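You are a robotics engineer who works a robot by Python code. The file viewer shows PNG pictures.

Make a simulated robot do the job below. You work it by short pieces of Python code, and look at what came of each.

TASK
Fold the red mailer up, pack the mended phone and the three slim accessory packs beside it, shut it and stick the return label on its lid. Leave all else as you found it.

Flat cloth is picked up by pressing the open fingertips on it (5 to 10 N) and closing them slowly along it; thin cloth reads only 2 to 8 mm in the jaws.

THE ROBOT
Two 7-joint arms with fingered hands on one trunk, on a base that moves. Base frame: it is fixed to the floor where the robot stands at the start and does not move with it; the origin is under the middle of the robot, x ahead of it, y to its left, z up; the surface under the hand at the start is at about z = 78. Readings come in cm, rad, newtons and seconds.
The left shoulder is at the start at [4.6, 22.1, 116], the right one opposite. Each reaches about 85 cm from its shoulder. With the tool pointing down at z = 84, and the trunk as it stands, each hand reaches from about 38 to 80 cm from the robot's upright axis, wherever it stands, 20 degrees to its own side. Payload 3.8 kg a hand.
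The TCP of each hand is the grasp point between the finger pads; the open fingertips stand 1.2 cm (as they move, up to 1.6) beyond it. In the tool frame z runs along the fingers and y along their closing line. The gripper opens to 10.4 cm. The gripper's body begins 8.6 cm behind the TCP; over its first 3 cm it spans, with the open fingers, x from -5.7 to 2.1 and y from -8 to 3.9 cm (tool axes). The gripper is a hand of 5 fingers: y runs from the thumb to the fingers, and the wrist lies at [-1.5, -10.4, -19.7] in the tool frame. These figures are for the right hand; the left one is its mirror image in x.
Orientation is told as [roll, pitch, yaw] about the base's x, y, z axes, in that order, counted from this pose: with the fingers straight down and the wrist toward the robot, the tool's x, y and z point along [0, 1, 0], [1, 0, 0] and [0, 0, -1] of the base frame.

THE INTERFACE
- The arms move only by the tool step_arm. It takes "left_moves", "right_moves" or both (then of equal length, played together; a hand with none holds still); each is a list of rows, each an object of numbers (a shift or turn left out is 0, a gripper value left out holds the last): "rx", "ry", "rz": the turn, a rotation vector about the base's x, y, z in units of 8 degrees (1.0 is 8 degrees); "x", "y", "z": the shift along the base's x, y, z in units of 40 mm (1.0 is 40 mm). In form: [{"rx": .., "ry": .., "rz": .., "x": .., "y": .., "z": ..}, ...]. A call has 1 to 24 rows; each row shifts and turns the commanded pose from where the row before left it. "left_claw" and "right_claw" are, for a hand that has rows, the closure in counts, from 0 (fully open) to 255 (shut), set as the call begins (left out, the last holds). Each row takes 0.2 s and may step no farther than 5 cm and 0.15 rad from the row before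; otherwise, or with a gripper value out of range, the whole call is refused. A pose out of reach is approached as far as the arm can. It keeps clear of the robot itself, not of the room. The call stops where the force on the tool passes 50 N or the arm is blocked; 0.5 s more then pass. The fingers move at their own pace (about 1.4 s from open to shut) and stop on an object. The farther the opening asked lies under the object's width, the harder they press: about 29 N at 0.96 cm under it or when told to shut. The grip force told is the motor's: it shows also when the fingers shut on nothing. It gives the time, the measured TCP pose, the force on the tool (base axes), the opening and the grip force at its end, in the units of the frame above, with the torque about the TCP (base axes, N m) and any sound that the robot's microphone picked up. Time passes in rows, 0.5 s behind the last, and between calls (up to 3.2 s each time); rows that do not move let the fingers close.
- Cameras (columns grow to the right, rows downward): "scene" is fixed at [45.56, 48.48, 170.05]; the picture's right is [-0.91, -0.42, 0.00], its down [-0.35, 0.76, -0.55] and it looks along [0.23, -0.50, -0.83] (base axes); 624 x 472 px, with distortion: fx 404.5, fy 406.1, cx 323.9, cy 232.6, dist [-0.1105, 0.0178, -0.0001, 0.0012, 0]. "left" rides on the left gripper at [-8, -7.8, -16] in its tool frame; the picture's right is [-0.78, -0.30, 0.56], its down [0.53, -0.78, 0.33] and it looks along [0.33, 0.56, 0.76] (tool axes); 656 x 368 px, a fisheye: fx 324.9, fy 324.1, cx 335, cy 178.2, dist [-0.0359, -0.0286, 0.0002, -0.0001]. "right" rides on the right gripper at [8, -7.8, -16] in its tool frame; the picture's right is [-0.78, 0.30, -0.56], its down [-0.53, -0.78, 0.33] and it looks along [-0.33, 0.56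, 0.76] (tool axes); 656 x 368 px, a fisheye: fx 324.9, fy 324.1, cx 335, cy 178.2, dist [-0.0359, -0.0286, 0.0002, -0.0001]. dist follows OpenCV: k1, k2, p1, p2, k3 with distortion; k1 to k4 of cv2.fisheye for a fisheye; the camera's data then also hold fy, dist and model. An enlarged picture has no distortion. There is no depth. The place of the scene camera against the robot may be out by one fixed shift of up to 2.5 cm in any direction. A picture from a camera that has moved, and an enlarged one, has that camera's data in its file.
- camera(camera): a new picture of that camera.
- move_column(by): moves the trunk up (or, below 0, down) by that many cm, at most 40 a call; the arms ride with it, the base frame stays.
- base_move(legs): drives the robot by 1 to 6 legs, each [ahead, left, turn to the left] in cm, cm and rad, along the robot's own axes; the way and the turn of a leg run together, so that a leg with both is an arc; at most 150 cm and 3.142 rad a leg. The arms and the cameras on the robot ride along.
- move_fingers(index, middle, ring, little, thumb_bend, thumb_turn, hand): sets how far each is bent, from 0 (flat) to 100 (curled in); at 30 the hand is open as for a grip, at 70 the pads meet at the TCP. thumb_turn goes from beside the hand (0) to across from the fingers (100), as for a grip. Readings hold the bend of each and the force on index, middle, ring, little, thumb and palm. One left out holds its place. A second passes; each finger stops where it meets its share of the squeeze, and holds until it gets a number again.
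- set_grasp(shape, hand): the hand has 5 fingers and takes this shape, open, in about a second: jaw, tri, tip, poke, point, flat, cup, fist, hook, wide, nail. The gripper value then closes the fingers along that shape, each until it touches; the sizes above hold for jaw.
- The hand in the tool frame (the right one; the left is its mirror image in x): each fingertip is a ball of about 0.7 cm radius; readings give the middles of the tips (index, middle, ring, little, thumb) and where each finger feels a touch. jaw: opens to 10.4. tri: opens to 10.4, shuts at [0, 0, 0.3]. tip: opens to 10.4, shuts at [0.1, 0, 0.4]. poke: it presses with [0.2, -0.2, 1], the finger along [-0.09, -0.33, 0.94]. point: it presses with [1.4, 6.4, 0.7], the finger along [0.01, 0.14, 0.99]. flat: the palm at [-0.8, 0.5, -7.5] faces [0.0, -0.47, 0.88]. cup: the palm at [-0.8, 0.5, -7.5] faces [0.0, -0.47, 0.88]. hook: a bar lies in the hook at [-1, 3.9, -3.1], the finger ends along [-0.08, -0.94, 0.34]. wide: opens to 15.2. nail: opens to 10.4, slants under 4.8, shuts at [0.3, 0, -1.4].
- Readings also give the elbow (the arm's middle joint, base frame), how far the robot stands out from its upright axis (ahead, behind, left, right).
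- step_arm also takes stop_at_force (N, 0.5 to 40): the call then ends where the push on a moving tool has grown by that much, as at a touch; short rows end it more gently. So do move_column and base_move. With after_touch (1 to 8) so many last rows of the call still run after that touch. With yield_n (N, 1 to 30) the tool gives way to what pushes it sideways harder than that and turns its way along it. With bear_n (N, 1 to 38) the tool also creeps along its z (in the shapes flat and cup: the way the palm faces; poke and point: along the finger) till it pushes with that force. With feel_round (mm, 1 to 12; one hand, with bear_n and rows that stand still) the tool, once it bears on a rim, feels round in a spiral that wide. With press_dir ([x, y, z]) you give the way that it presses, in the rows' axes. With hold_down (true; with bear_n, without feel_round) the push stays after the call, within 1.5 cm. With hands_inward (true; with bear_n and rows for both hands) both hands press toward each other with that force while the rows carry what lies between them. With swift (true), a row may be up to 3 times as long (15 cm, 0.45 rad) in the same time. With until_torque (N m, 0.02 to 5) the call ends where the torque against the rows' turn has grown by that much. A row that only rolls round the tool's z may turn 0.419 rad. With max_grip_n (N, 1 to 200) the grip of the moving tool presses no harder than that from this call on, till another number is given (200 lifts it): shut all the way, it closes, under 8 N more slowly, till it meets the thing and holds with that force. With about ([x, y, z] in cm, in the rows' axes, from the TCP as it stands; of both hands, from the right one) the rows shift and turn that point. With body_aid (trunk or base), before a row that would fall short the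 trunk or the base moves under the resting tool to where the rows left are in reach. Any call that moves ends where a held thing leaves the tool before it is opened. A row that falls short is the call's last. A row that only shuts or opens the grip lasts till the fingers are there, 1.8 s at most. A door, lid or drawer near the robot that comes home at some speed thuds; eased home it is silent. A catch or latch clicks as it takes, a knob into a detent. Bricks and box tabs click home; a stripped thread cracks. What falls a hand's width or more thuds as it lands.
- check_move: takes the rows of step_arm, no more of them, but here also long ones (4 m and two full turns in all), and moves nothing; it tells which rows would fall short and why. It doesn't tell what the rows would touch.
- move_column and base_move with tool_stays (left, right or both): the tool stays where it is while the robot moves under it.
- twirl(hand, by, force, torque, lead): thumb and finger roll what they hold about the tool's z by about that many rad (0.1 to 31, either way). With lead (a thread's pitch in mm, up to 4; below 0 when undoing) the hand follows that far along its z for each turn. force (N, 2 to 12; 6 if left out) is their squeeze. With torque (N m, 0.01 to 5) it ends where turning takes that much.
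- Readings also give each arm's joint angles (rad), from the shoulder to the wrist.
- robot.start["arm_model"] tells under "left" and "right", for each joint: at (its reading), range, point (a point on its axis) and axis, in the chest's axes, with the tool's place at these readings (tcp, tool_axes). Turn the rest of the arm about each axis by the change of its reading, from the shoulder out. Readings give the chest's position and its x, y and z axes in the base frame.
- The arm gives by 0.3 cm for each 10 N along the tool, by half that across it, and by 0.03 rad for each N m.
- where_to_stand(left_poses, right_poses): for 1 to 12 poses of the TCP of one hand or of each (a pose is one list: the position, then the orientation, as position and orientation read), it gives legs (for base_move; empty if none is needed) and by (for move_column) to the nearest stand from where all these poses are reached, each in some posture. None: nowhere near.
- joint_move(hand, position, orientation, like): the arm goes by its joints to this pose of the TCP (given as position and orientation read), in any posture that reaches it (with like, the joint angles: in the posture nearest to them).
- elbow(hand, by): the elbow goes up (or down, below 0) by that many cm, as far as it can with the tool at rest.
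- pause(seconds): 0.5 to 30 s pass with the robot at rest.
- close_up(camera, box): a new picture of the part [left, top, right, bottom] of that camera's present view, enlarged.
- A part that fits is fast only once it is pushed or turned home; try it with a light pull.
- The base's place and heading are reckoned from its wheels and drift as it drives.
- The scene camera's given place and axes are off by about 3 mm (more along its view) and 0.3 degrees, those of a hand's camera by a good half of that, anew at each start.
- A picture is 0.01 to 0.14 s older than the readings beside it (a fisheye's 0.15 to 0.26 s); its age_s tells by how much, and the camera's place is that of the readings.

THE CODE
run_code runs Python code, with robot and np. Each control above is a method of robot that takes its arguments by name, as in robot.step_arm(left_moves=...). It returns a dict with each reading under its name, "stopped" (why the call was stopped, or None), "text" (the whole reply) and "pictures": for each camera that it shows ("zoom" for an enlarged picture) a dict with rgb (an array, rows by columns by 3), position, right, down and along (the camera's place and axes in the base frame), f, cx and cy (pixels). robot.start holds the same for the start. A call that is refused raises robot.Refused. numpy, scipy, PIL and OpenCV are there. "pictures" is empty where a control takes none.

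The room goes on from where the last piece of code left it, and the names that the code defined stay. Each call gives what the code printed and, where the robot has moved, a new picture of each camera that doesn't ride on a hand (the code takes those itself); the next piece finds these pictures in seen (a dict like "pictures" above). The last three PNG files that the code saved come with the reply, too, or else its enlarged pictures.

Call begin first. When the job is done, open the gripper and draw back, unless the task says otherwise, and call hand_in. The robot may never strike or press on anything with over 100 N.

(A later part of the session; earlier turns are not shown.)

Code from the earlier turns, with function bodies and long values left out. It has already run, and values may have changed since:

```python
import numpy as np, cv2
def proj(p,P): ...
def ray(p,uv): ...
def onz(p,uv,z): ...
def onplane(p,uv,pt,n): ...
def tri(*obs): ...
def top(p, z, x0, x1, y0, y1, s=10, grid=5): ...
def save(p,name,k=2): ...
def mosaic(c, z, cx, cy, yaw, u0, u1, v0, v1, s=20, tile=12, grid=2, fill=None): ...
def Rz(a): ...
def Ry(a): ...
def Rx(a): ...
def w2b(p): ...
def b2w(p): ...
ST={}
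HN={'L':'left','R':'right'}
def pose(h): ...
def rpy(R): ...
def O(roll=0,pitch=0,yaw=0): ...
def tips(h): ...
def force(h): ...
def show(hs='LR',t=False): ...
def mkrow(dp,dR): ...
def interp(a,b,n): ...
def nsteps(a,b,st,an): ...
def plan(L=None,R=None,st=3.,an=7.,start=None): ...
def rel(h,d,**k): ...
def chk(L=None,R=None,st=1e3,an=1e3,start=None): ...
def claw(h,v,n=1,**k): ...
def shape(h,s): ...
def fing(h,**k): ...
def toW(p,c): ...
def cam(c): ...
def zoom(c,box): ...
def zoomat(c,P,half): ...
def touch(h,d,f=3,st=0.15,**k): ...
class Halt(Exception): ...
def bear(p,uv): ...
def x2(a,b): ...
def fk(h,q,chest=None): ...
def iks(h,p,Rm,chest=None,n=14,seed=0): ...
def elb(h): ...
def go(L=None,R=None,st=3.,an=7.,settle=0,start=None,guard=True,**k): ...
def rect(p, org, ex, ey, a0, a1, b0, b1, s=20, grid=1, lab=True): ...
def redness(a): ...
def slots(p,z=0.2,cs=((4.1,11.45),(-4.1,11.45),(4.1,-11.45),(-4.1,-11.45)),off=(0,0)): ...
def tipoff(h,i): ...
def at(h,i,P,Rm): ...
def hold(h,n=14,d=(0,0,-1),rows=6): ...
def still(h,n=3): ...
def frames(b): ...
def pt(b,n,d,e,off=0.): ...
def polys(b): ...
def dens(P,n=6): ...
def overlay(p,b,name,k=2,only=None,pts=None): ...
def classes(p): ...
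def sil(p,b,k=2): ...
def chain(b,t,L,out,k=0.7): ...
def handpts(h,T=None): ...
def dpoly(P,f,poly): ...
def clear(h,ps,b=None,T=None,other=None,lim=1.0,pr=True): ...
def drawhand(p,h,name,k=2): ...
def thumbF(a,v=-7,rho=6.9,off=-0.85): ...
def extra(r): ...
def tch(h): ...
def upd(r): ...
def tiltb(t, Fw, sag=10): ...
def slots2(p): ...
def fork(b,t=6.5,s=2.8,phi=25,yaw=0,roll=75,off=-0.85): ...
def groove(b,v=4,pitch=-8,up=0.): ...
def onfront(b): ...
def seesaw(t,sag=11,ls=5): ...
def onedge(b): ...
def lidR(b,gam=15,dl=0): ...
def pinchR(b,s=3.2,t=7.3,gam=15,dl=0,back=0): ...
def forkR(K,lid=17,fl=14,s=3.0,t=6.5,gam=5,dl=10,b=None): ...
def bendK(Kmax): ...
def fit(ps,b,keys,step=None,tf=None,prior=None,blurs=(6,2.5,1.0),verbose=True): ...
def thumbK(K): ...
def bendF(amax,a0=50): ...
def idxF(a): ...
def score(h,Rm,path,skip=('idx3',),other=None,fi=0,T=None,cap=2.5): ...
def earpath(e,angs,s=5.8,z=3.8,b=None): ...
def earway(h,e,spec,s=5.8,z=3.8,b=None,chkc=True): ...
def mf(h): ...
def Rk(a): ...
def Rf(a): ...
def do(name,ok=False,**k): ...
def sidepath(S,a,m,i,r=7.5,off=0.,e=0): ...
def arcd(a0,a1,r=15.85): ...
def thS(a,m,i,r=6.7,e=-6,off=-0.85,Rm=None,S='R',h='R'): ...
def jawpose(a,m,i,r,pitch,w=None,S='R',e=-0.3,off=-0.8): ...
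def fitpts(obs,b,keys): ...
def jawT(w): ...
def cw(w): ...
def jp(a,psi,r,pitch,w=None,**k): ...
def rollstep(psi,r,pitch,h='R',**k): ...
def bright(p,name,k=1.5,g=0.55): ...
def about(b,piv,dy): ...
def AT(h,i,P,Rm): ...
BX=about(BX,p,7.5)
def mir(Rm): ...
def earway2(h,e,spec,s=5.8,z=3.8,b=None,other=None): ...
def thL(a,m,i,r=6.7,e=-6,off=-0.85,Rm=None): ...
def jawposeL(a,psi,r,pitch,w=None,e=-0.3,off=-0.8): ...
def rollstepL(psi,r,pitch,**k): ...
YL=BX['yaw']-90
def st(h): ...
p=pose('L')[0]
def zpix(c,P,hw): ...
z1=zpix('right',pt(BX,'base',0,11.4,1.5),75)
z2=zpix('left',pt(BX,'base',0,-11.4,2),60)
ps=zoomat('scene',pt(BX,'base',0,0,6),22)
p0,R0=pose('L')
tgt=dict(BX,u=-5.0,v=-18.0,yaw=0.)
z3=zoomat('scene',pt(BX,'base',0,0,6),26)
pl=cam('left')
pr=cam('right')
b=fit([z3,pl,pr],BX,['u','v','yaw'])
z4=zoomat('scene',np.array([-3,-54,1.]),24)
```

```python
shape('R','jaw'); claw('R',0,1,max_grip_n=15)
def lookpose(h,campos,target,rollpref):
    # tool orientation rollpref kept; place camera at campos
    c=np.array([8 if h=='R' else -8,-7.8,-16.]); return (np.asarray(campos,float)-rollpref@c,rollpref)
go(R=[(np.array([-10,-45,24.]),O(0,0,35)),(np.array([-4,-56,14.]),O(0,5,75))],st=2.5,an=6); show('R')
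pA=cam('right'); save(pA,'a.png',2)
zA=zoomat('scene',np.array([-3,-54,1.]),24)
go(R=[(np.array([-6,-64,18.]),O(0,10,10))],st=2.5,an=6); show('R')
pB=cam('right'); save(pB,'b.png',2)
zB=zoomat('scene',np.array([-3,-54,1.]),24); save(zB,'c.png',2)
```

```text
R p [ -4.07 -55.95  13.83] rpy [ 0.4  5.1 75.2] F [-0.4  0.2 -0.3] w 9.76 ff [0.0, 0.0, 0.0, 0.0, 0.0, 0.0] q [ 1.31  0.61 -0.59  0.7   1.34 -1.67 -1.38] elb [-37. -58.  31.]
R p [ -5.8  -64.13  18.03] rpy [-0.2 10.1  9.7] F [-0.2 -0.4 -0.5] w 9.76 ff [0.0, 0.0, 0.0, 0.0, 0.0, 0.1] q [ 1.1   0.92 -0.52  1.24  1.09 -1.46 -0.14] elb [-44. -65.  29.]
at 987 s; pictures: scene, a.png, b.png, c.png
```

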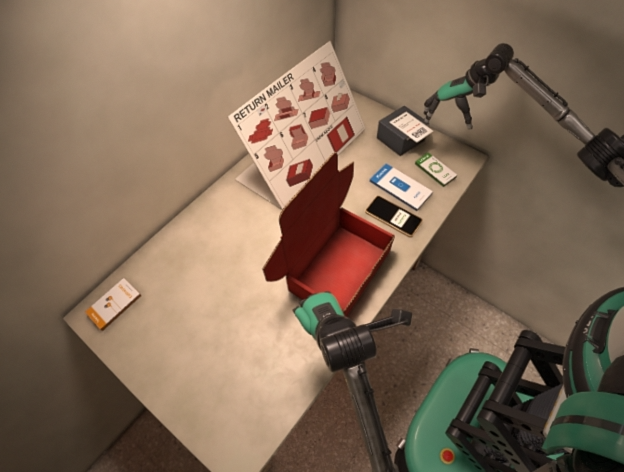

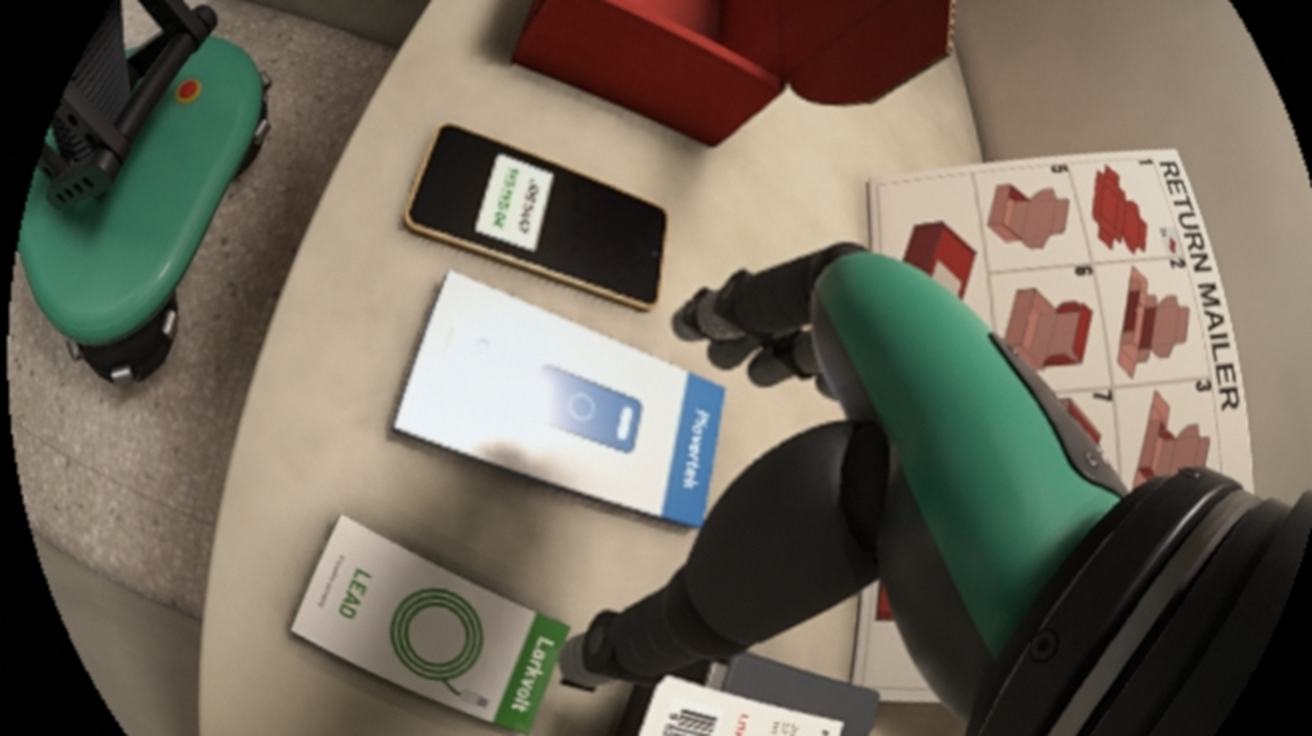

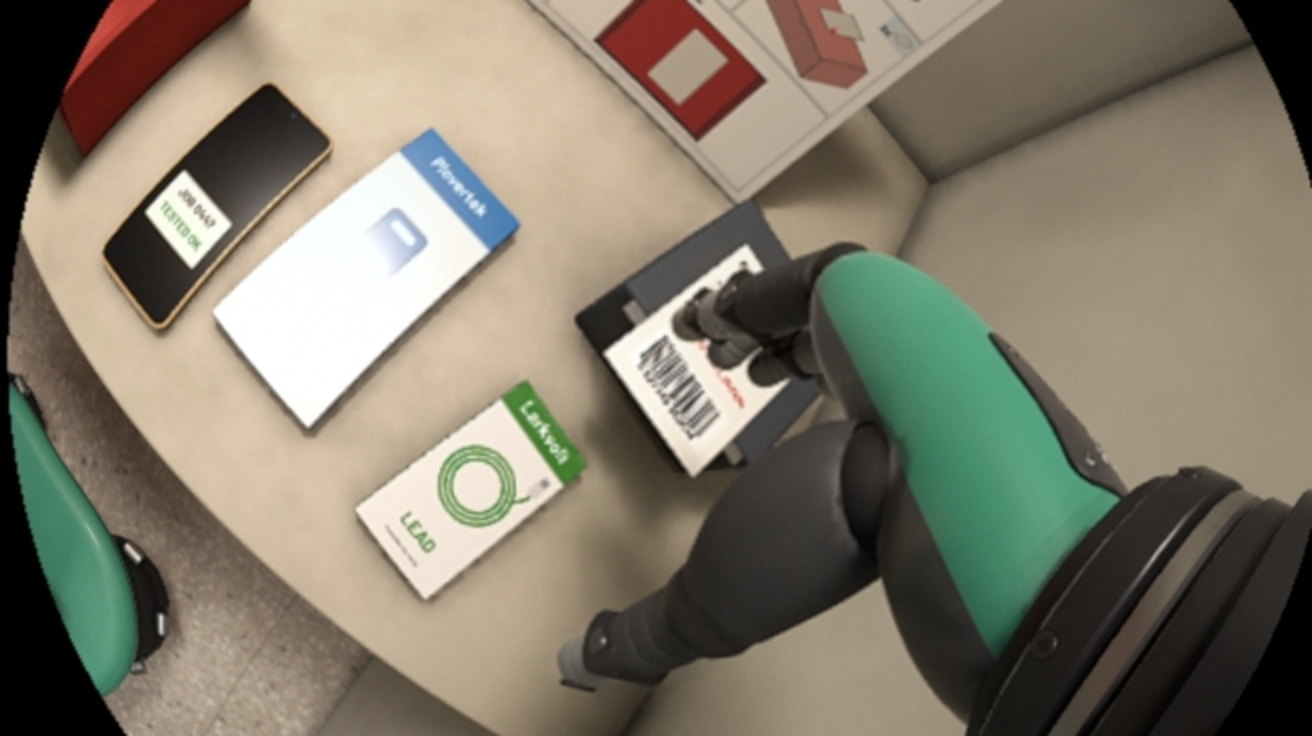

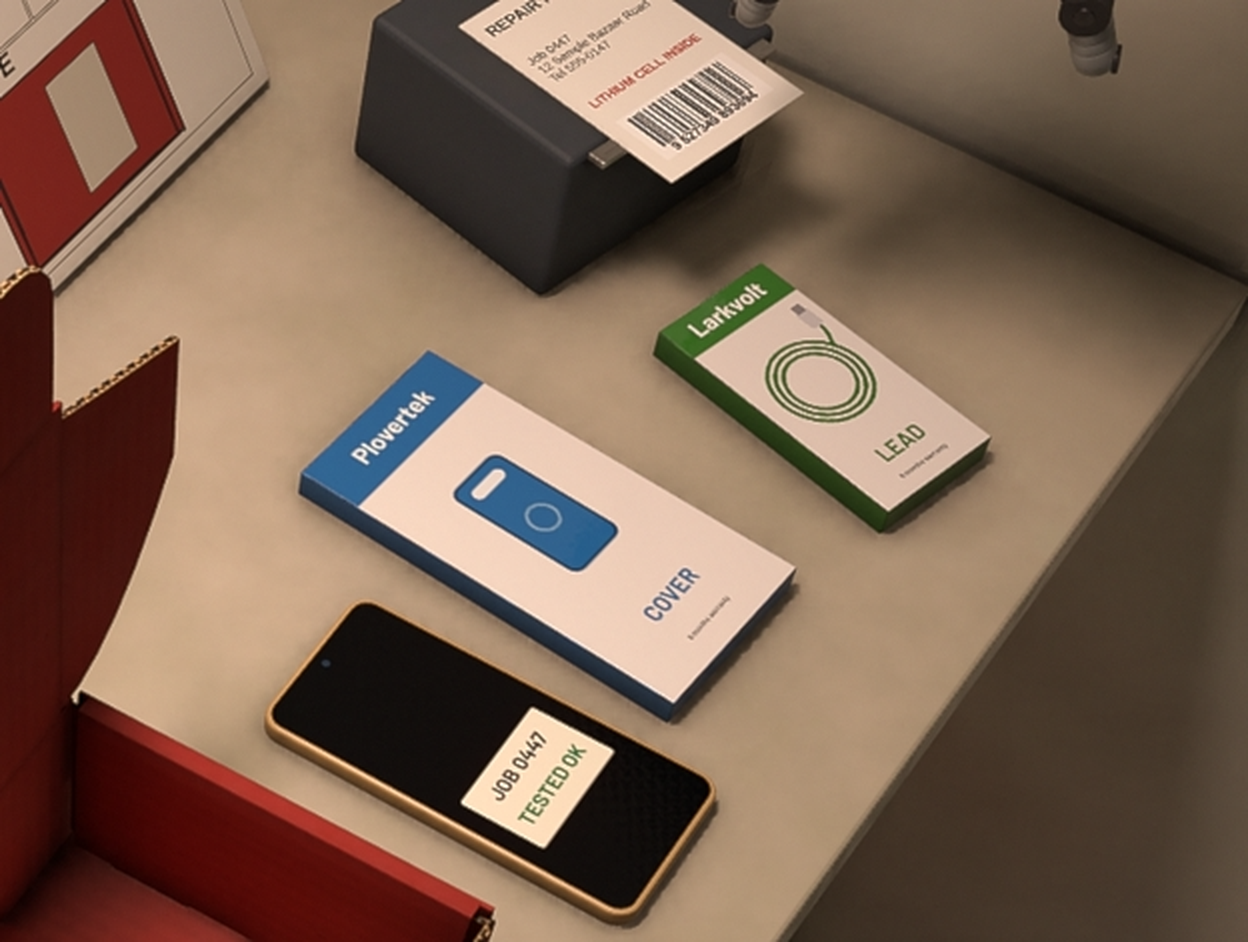

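```python
H=lambda x,y:((x+.5)/2-.5,(y+.5)/2-.5)
def T3(*o): 
    X,e=tri(*[(p,H(*uv)) for p,uv in o]); return X,e
C={}
C['lead']=[T3((pA,(341,515)),(pB,(356,510)),(zB,(888,512))),T3((pA,(291,629)),(pB,(426,598)),(zB,(991,435))),T3((pA,(528,735)),(pB,(585,463)),(zB,(762,263))),T3((pA,(570,626)),(pB,(525,380)),(zB,(660,329)))]
C['cover']=[T3((pA,(449,271)),(pB,(214,314)),(zB,(674,703))),T3((pA,(394,426)),(pB,(308,427)),(zB,(796,568))),T3((pB,(520,224)),(zB,(430,350))),T3((pA,(725,388)),(pB,(431,128)),(zB,(302,471)))]
C['stk']=[T3((pA,(496,154)),(pB,(145,210)),(zB,(544,848))),T3((pA,(475,232)),(pB,(193,268)),(zB,(614,749))),T3((pA,(534,250)),(pB,(232,221)),(zB,(536,708))),T3((pA,(553,175)),(pB,(184,170)),(zB,(461,803)))]
C['label']=[T3((pA,(668,676)),(pB,(603,353)),(zB,(672,182))),T3((pB,(693,476)),(zB,(804,93))),T3((pA,(843,722)),(pB,(749,244)),(zB,(460,26)))]
for k,v in C.items():
    print(k); [print('  ',x,e) for x,e in v]
top(pA,0.8,-20,16,-76,-28,s=22,grid=5).save('a.png')
```

```text
lead
   [-12.27 -58.69   1.29] [0.06, 0.04, 0.07]
   [-13.64 -64.3    1.55] [0.08, 0.08, 0.11]
   [ -2.21 -66.97   1.73] [0.15, 0.12, 0.06]
   [ -0.85 -61.33   1.74] [0.04, 0.06, 0.03]
cover
   [-10.25 -45.97   1.17] [0.06, 0.12, 0.08]
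   [-10.78 -54.12   1.32] [0.04, 0.1, 0.09]
   [  5.98 -55.2    1.43] [0.02, 0.02]
   [  6.52 -46.95   1.36] [0.11, 0.09, 0.03]
stk
   [ -9.74 -37.8    0.83] [0.23, 0.28, 0.05]
   [ -9.5  -43.07   0.84] [0.11, 0.17, 0.07]
   [ -6.19 -42.87   0.99] [0.09, 0.28, 0.19]
   [ -6.31 -37.72   0.83] [0.08, 0.17, 0.09]
label
   [  0.74 -62.57   7.9 ] [0.25, 0.13, 0.13]
   [ -0.98 -69.96   7.78] [0.01, 0.01]
   [ 11.75 -65.09   7.89] [0.14, 0.17, 0.05]
at 987 s; pictures: a.png
```

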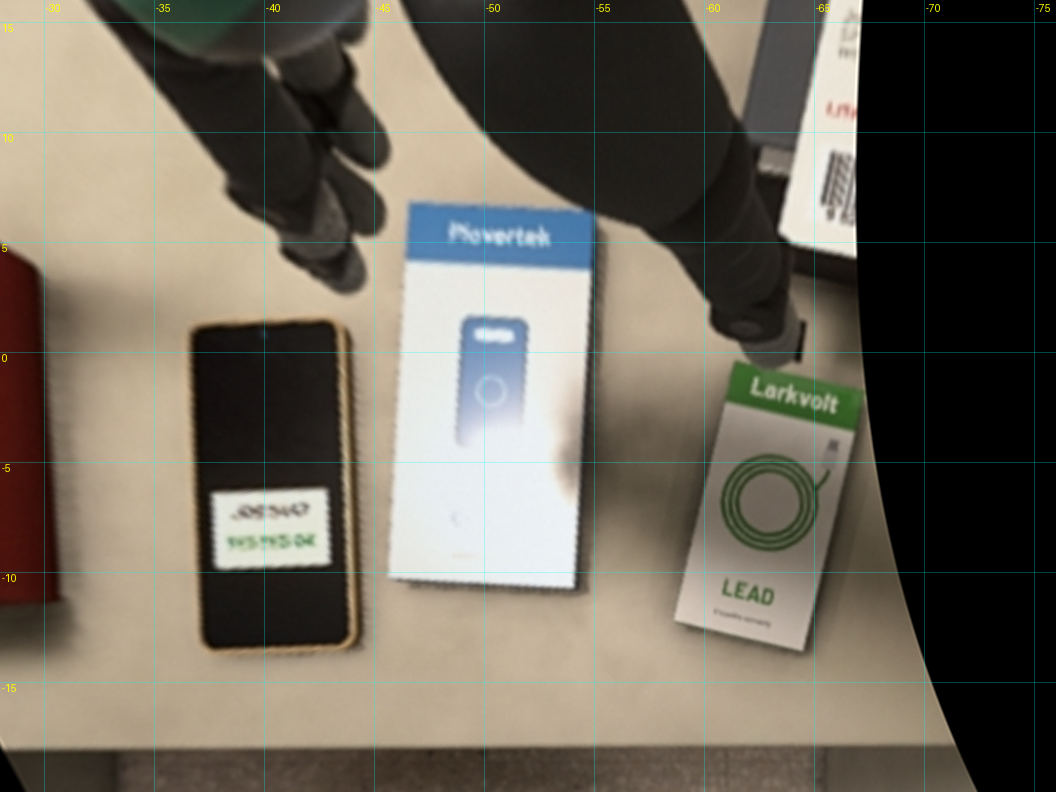

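```python
print('table FR corner',onz(zB,H(1247,287),-0.1),onz(zB,H(770,55),-0.1))
go(L=(np.array([-20,8,20.]),O(0,0,-10)),R=(np.array([-12,-46,18.]),O(0,0,30)),st=2.5,an=6)
r=do('base_move',legs=[[7,-5,0]]); print(ST['robot x, y, heading'],b2w([ST['robot x, y, heading'][0],ST['robot x, y, heading'][1],78])); show('LR')
IT={'cover':dict(c=np.array([-2.13,-50.56]),yaw=-3.5,L=16.8,W=8.2,H=1.45),'phone':dict(c=np.array([-6.0,-40.35]),yaw=2.0,L=14.9,W=7.0,H=0.9),'lead':dict(c=np.array([-7.24,-62.82]),yaw=-13.,L=11.7,W=5.8,H=1.7)}
def gpose(it,z=1.15,h='R',dx=0.3,dyaw=90):
    Rm=O(0,0,it['yaw']+dyaw); return (np.array([*it['c'],z])+Rm[:,0]*dx*(1 if h=='R' else -1),Rm)
for k,it in IT.items(): print(k,gpose(it)[0],chk(R=gpose(it))[:140])
pp=(pt(BX,'base',0,0.3,1.3),O(0,0,BX['yaw'])); print(chk(R=pp)[:100]); clear('R',pp,BX,T=jawT(9.2),lim=2)
```

```text
table FR corner [-18.12 -79.49  -0.1 ] [  4.05 -79.98  -0.1 ]
[8.08, 5.35, -0.22] [-58.33 -25.48   0.  ]
L p [-13.13   3.22  20.24] rpy [  0.1   0.1 -10. ] F [-0.3  0.3  0.2] w 4.07 ff [0.1, 0.0, 0.1, 0.0, 0.0, 0.1] q [ 0.34  0.98  0.06  2.26  0.98 -1.56  0.39] elb [-47.  21.  22.]
R p [ -5.52 -50.96  18.09] rpy [-0.2 -0.1 30.1] F [ 0.3 -0.   1.1] w 9.76 ff [0.0, 0.0, 0.0, 0.0, 0.0, 0.0] q [ 0.8   1.   -0.47  1.89  1.2  -1.31  0.03] elb [-41. -71.  27.]
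cover [ -2.43 -50.54   1.15] every row is in reach | right fingertips at the last pose, as now bent (base frame): [[58.5, -25.3, 78.8], [60.1, -25.7, 78.7], [61.7, -26.2
phone [ -6.3  -40.36   1.15] every row is in reach | right fingertips at the last pose, as now bent (base frame): [[56.3, -14.4, 78.8], [58.0, -14.7, 78.7], [59.6, -15.0
lead [ -7.53 -62.75   1.15] every row is in reach | right fingertips at the last pose, as now bent (base frame): [[51.9, -36.3, 78.8], [53.4, -37.1, 78.7], [54.8, -37.8
every row is in reach | right fingertips at the last pose, as now bent (base frame): [[69.0, 1.8, 79
    R [ -4.1 -16.9   1.4] base/mid3:0.07 base/idx3:0.11 base/th3:0.19 table/mid3:0.37 table/idx3:0.41 base/ring3:0.47 table/th3:0.49 K/mid1:0.68 K/mid2:0.75
at 995 s; pictures: scene
```

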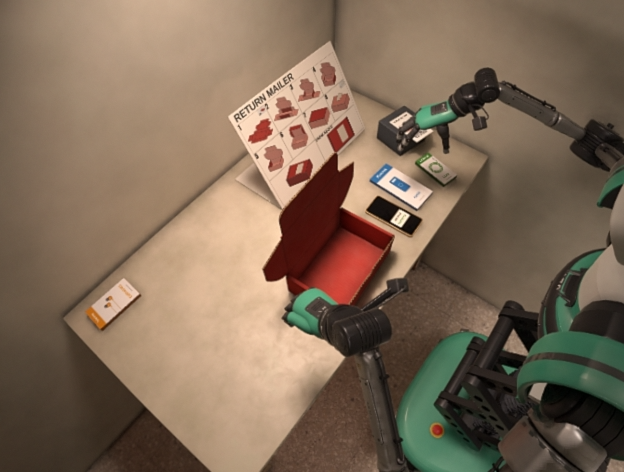

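```python
do('elbow',hand='right',by=-8); show('R')
def gos(h,W,st=2.5,an=6,seg=2,**k):
    # go in short pieces, watching the right elbow
    if isinstance(W,tuple): W=[W]
    for w in W:
        a=pose(h); w=(a[0] if w[0] is None else np.asarray(w[0],float),a[1] if w[1] is None else w[1])
        n=max(1,int(np.ceil(nsteps(a,w,st,an)/4)))
        for q in interp(a,w,n):
            r=go(**{h:q},st=st,an=an,**k)
            e=b2w(ST['right_elbow'])
            if e[1]<-71.5: print('right elbow',e); do('elbow',hand='right',by=-5)
            if r['stopped']: return r
    return r
def rectpts(it,z=None,n=1):
    Rm=Rz(it['yaw']); z=it['H']-0.1 if z is None else z
    return np.array([np.array([*it['c'],z])+Rm@np.array([a*it['L']/2,b*it['W']/2,0]) for a,b in [(-1,1),(-1,-1),(1,-1),(1,1)]])
g=gpose(IT['cover'])
gos('R',(g[0]+np.array([0,0,6]),g[1])); claw('R',cw(9.5),1); show('R',True)
pr=cam('right'); overlay(pr,BX,'b.png',2,pts=np.r_[rectpts(IT['cover']),rectpts(IT['phone']),rectpts(IT['lead'])])
```

```text
R p [ -5.38 -50.94  18.01] rpy [-0.1 -0.1 30.1] F [ 0.6  0.5 -0.5] w 9.76 ff [0.1, 0.0, 0.1, 0.0, 0.0, 0.1] q [ 0.64  0.63 -0.11  1.89  0.92 -1.61 -0.14] elb [-40. -64.  19.]
R p [ -2.34 -50.58   7.04] rpy [-0.1  0.1 86.5] F [ 1.1 -0.2  0.9] w 9.43 ff [0.0, 0.0, 0.0, 0.0, 0.1, 0.0] q [ 0.89  0.52 -0.33  1.16  1.27 -1.69 -1.33] elb [-34. -61.  21.]
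  bend [32.0, 32.0, 33.0, 35.0, 35.0, 97.0] tips [[-2.61, -44.84, 6.75], [-0.89, -44.98, 6.66], [0.65, -45.15, 6.91], [2.17, -45.59, 8.72], [-2.81, -55.97, 6.75]]
at 1003 s; pictures: scene, b.png
```

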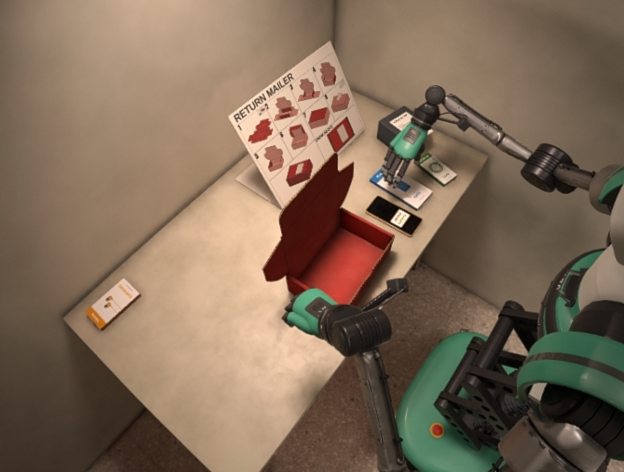

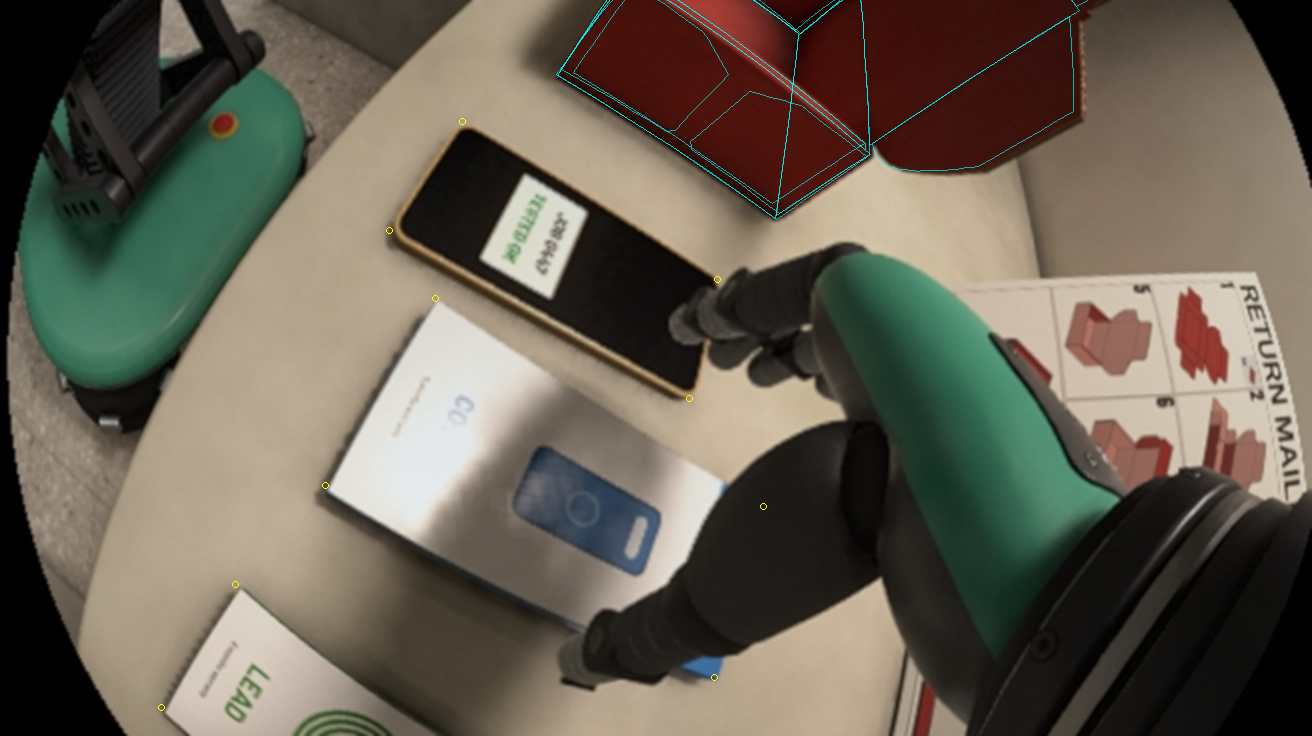

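```python
p=g[0]+np.array([0,-0.1,0])
go(R=(p+np.array([0,0,1.5]),g[1]),st=1.5); go(R=(p,g[1]),st=0.3,stop_at_force=4); show('R',True)
claw('R',255,6,max_grip_n=12); st('R'); print(ST['right_touch'])
rel('R',[0,0,4],st=0.8); st('R')
pr=cam('right'); save(pr,'b.png',2)
z=zoomat('scene',pose('R')[0],16); save(z,'a.png',1.5)
```

```text
R p [ -2.5  -50.62   1.16] rpy [ 0.3 -0.4 86.4] F [ 1.1  0.1 -0.2] w 9.49 ff [0.0, 0.0, 0.1, 0.0, 0.0, 0.1] q [ 0.85  0.49 -0.35  1.05  1.25 -1.6  -1.44] elb [-35. -60.  20.]
  bend [33.0, 33.0, 33.0, 35.0, 34.0, 97.0] tips [[-2.78, -45.01, 0.83], [-1.04, -45.07, 0.81], [0.54, -45.34, 1.04], [2.06, -45.66, 2.87], [-2.98, -56.0, 0.82]]
[ -2.49 -50.64   1.18] w 7.95 [ 0.2 -0.3 -0.4] [5.7, 3.0, 2.0, 0.0, 10.6, 0.0]
[[0.6, 4.3, 0.42], [-1.06, 4.32, 0.41], [-2.64, 4.22, 0.03], None, [0.0, -4.0, 0.3]]
[ -2.71 -50.72   5.28] w 7.95 [-0.4 -0.8  0.1] [5.4, 3.1, 2.5, 0.1, 11.1, 0.0]
at 1008 s; pictures: scene, b.png, a.png
```

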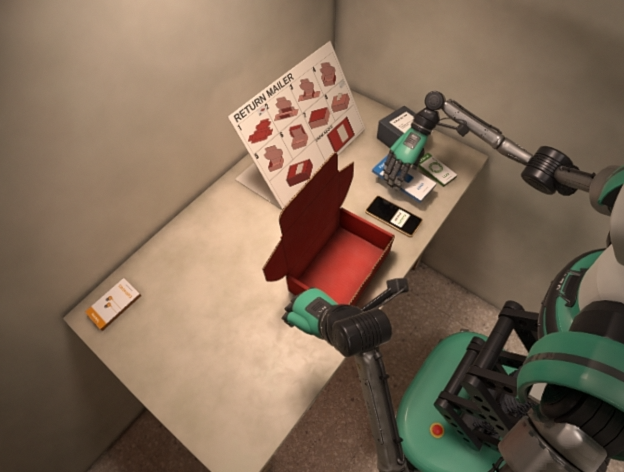

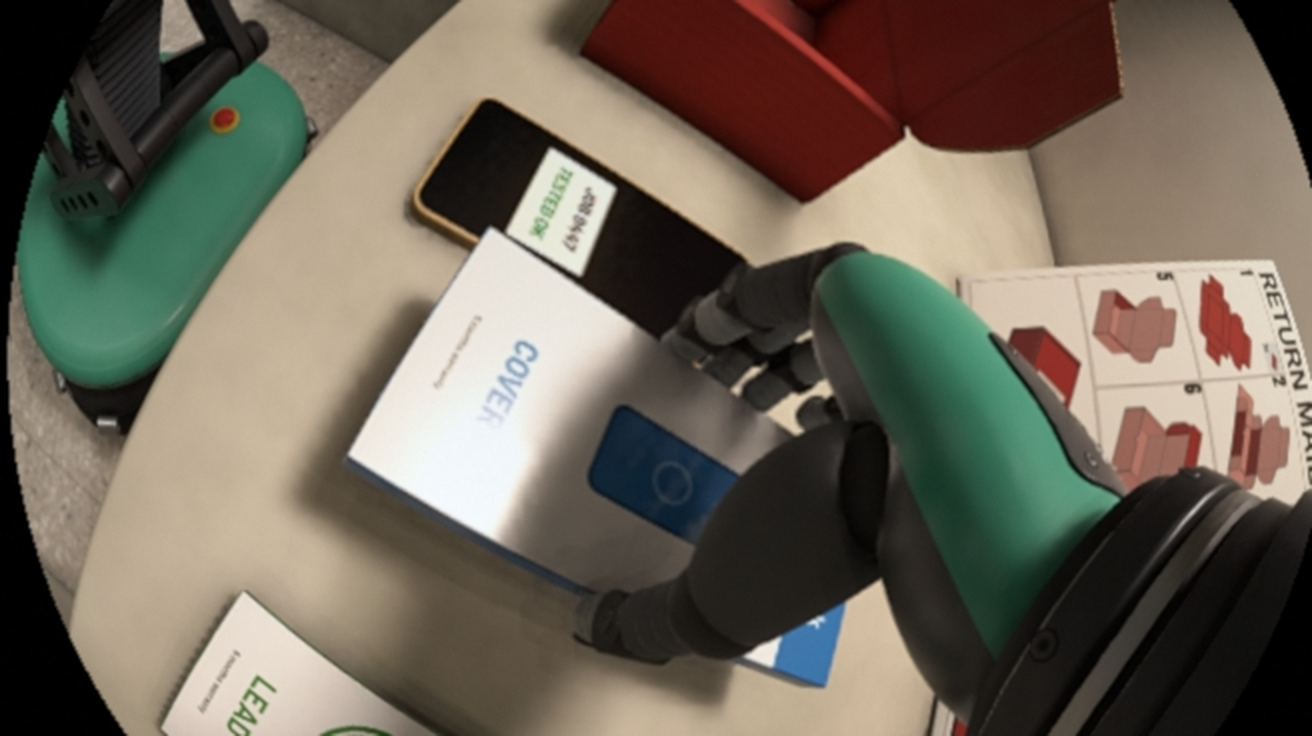

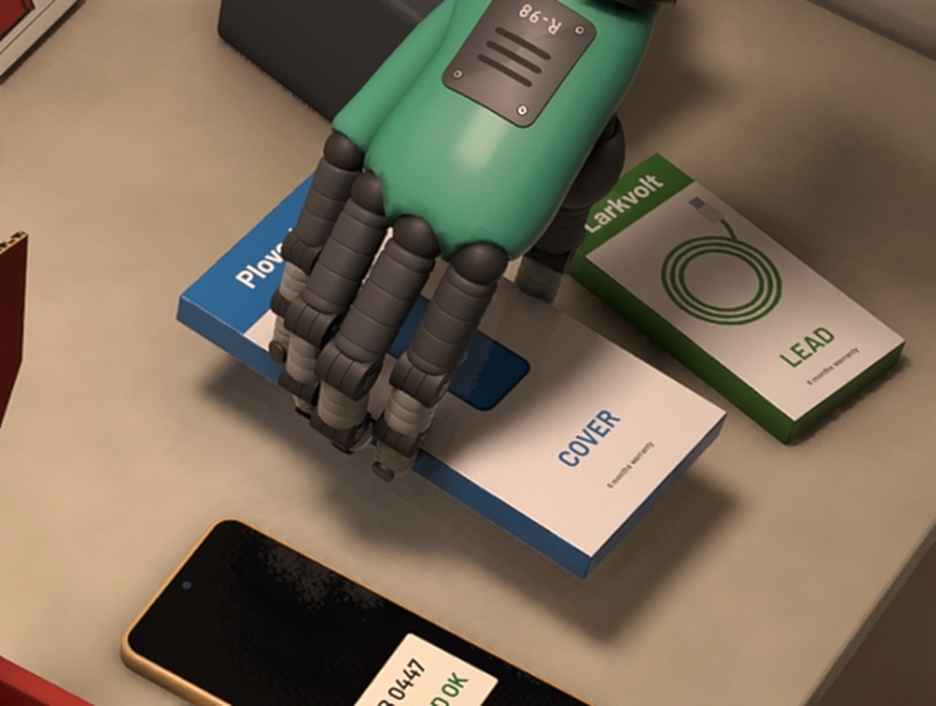

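```python
Rp=O(0,0,BX['yaw'])
gos('R',[(np.array([-5,-49,12.]),None),(np.array([-8,-42,12.5]),Rp),(pt(BX,'base',-2,0.3,12.2),Rp),(pt(BX,'base',-0.25,0.3,10.5),Rp)],st=2,an=5); st('R'); show('R')
pr=cam('right'); it=dict(IT['cover'],c=pt(BX,'base',-0.1,0)[:2],yaw=BX['yaw']-90)
overlay(pr,BX,'b.png',2,pts=rectpts(it,10.6+0.2))
z=zoomat('scene',pt(BX,'base',0,0,6),20); overlay(z,BX,'a.png',1.5,pts=rectpts(it,10.6+0.2))
```

```text
[ -4.15 -16.87  10.57] w 7.92 [ 0.8 -0.1 -0.3] [5.6, 3.4, 1.6, 0.0, 10.5, 0.0]
R p [ -4.15 -16.87  10.57] rpy [0.1 0.2 3.4] F [ 0.8 -0.1 -0.3] w 7.92 ff [5.6, 3.4, 1.6, 0.0, 10.5, 0.0] q [ 1.    0.04 -1.    1.53  0.24 -1.59  0.95] elb [-30. -46.  20.]
at 1022 s; pictures: scene, b.png, a.png
```

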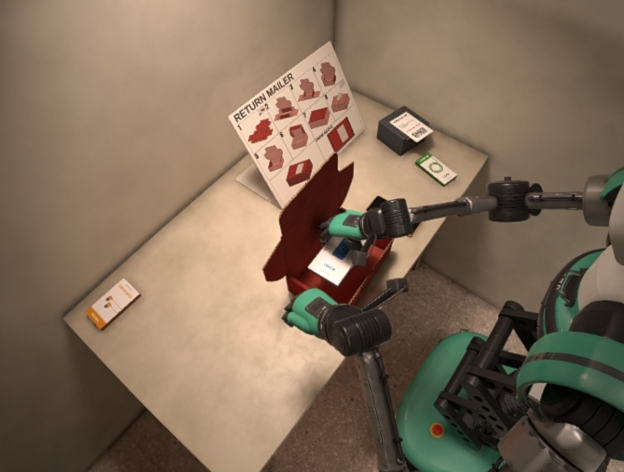

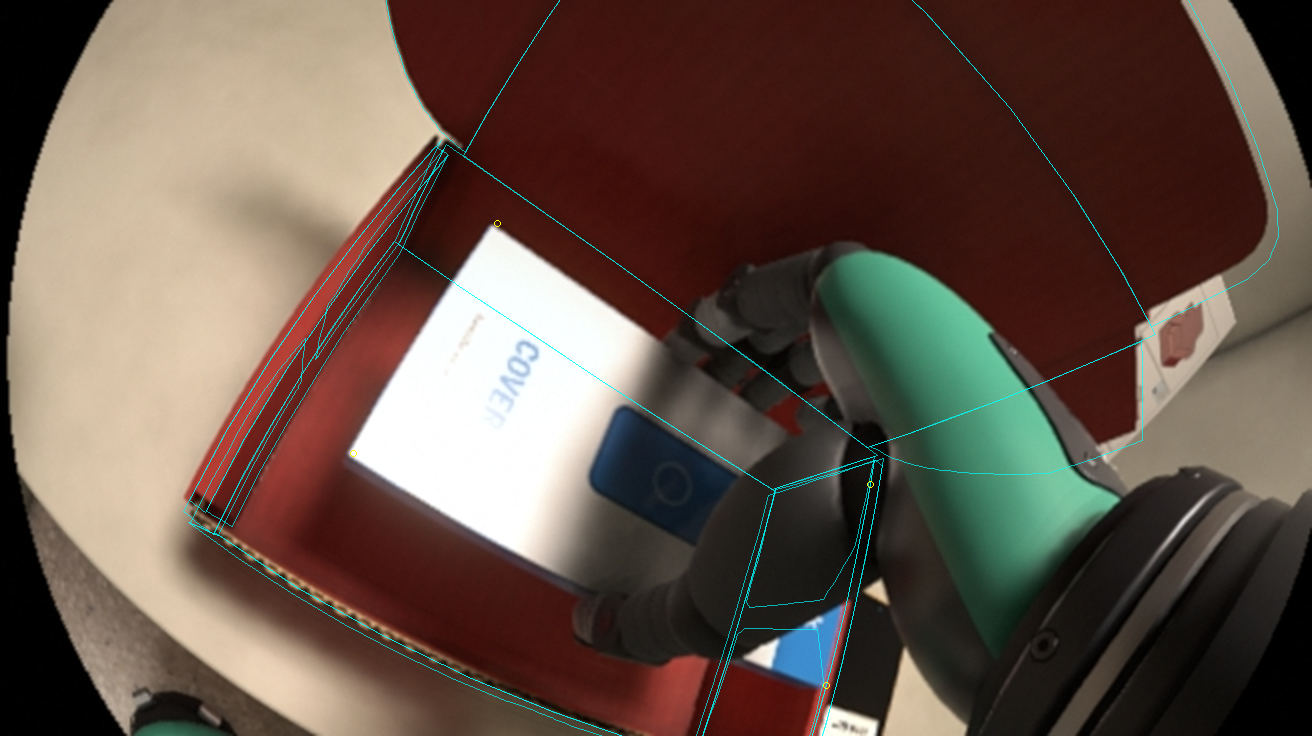

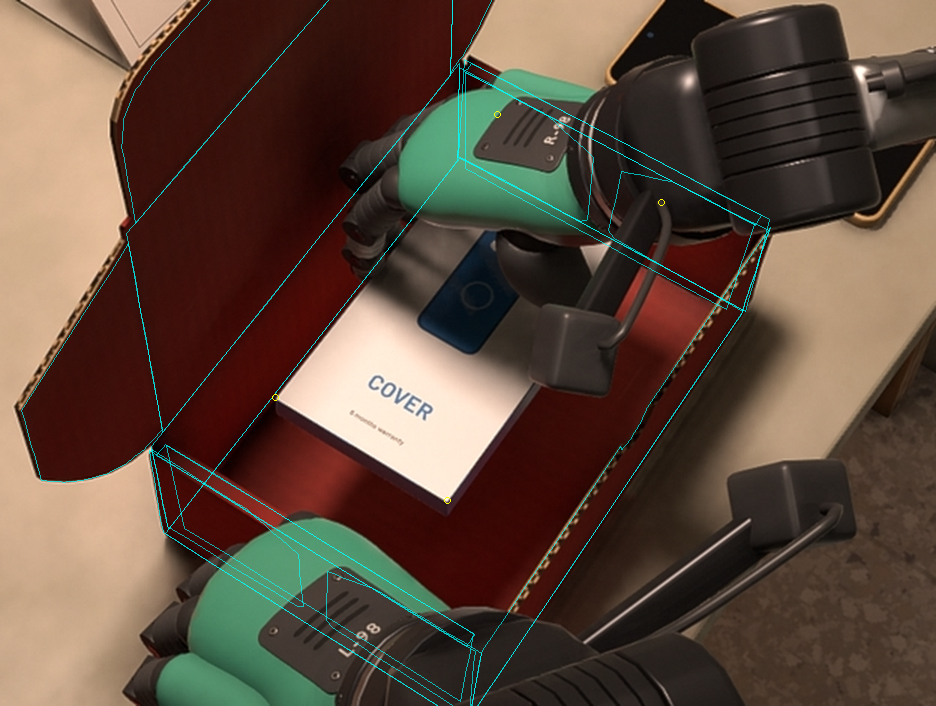

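```python
def place(h,P,Rm,wopen,zout=12):
    go(**{h:(P+np.array([0,0,0.8]),Rm)},st=1.2); st(h)
    touch(h,[0,0,-1.4],f=2.0); st(h)
    claw(h,cw(wopen),4); st(h)
    go(**{h:[(pose(h)[0]+np.array([0,0,2.5]),None),(np.array([*pose(h)[0][:2],zout]),None)]},st=1.5); st(h)
place('R',pt(BX,'base',-0.2,0.3,1.35),Rp,9.2)
pr=cam('right'); overlay(pr,BX,'a.png',2)
g=gpose(IT['phone'],z=1.0,dx=0.3)
gos('R',[(np.array([-8,-26,13.]),O(0,0,30)),(np.array([-7,-40,13.]),O(0,0,75)),(g[0]+np.array([0,0,5]),g[1])],st=2.5,an=6); claw('R',cw(8.4),1); show('R',True)
pr=cam('right'); overlay(pr,BX,'b.png',2,pts=np.r_[rectpts(IT['phone']),rectpts(IT['lead'])])
```

```text
[ -4.33 -17.02   1.98] w 7.92 [-0.   0.2  0.3] [5.5, 3.3, 1.7, 0.0, 10.6, 0.0]
[step_arm] stopped in row 8 (right hand): touch
  off R [-0.01  0.07  0.95] 0.1 deg
[ -4.33 -16.94   1.53] w 7.82 [-0.  -0.7  0.3] [4.9, 3.6, 1.6, 0.0, 10.1, 0.1]
[ -4.38 -16.98   1.43] w 9.1 [-0.   0.2  0.8] [0.1, 0.1, 0.1, 0.0, 0.0, 0.0]
[ -4.44 -16.88  12.11] w 9.1 [0.  0.4 0.5] [0.0, 0.0, 0.0, 0.0, 0.0, 0.1]
R p [ -6.51 -40.26   6.03] rpy [-0.1  0.5 92.1] F [0.1 0.4 0.3] w 8.66 ff [0.0, 0.0, 0.0, 0.0, 0.1, 0.0] q [ 0.9   0.61 -0.7   1.42  1.47 -1.48 -1.13] elb [-35. -63.  22.]
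  bend [37.0, 37.0, 37.0, 37.0, 36.0, 98.0] tips [[-7.3, -35.27, 5.53], [-5.53, -35.18, 5.68], [-3.96, -35.14, 6.06], [-2.41, -34.95, 7.56], [-6.28, -45.31, 5.78]]
at 1036 s; pictures: scene, a.png, b.png
```

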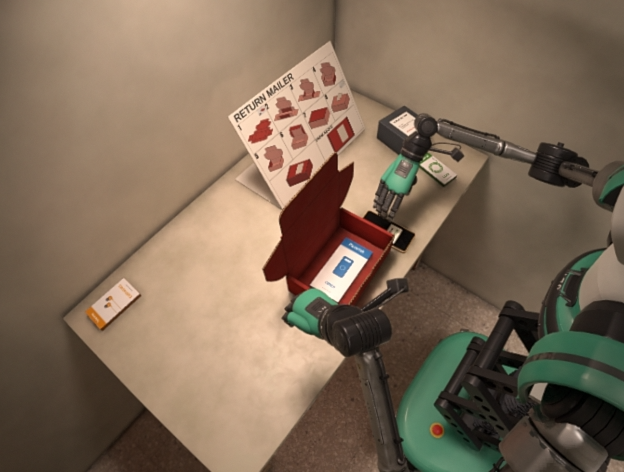

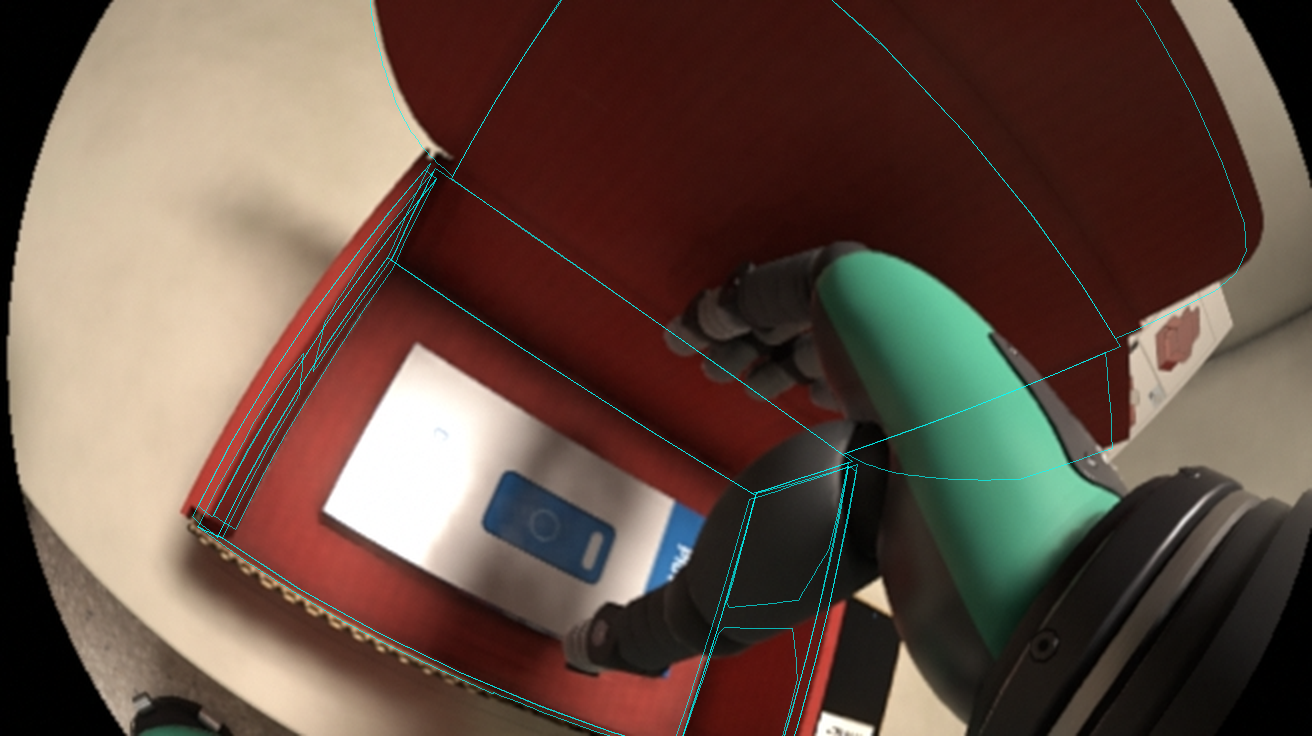

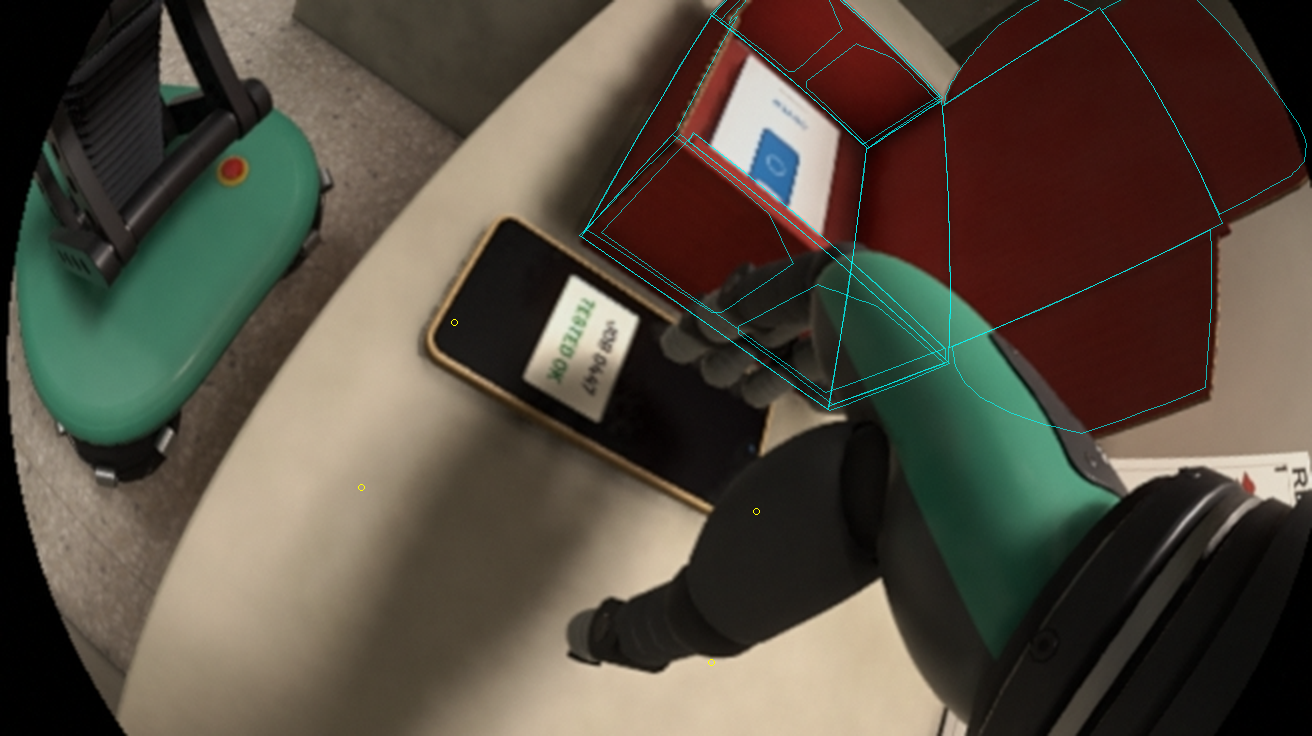

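```python
pA=cam('right')
gos('R',[(np.array([-8,-46,14.]),O(0,0,80))],st=2); 
pB=cam('right'); zB=zoomat('scene',np.array([-3,-44,1.]),26)
overlay(zB,BX,'a.png',2,pts=np.r_[rectpts(IT['phone']),rectpts(IT['lead'])])
top(pB,0.8,-20,10,-72,-22,s=22,grid=5).save('b.png')
top(pA,0.8,-20,10,-52,-22,s=30,grid=5).save('c.png')
print(ST['text'][-400:])
```

```text
7, 1.651, 1.56, -1.492, -0.874]
right_elbow: [18.83, -40.44, 102.41]
right joints allow a turn about the tool's z of: [3.491, -2.269]
trunk travel left (down, up): [-23.7, 22.0]
robot x, y, heading: [8.08, 5.36, -0.22]
stands out: [57.0, 38.1, 54.4, 50.4]
chest position: [8.74, 5.41, 116.58]
chest axes: [[0.968, -0.2165, -0.127], [0.2183, 0.9759, 0.0001], [0.1239, -0.0278, 0.9919]]
stops so far: 3
at 1038 s; pictures: scene, a.png, b.png, c.png
```

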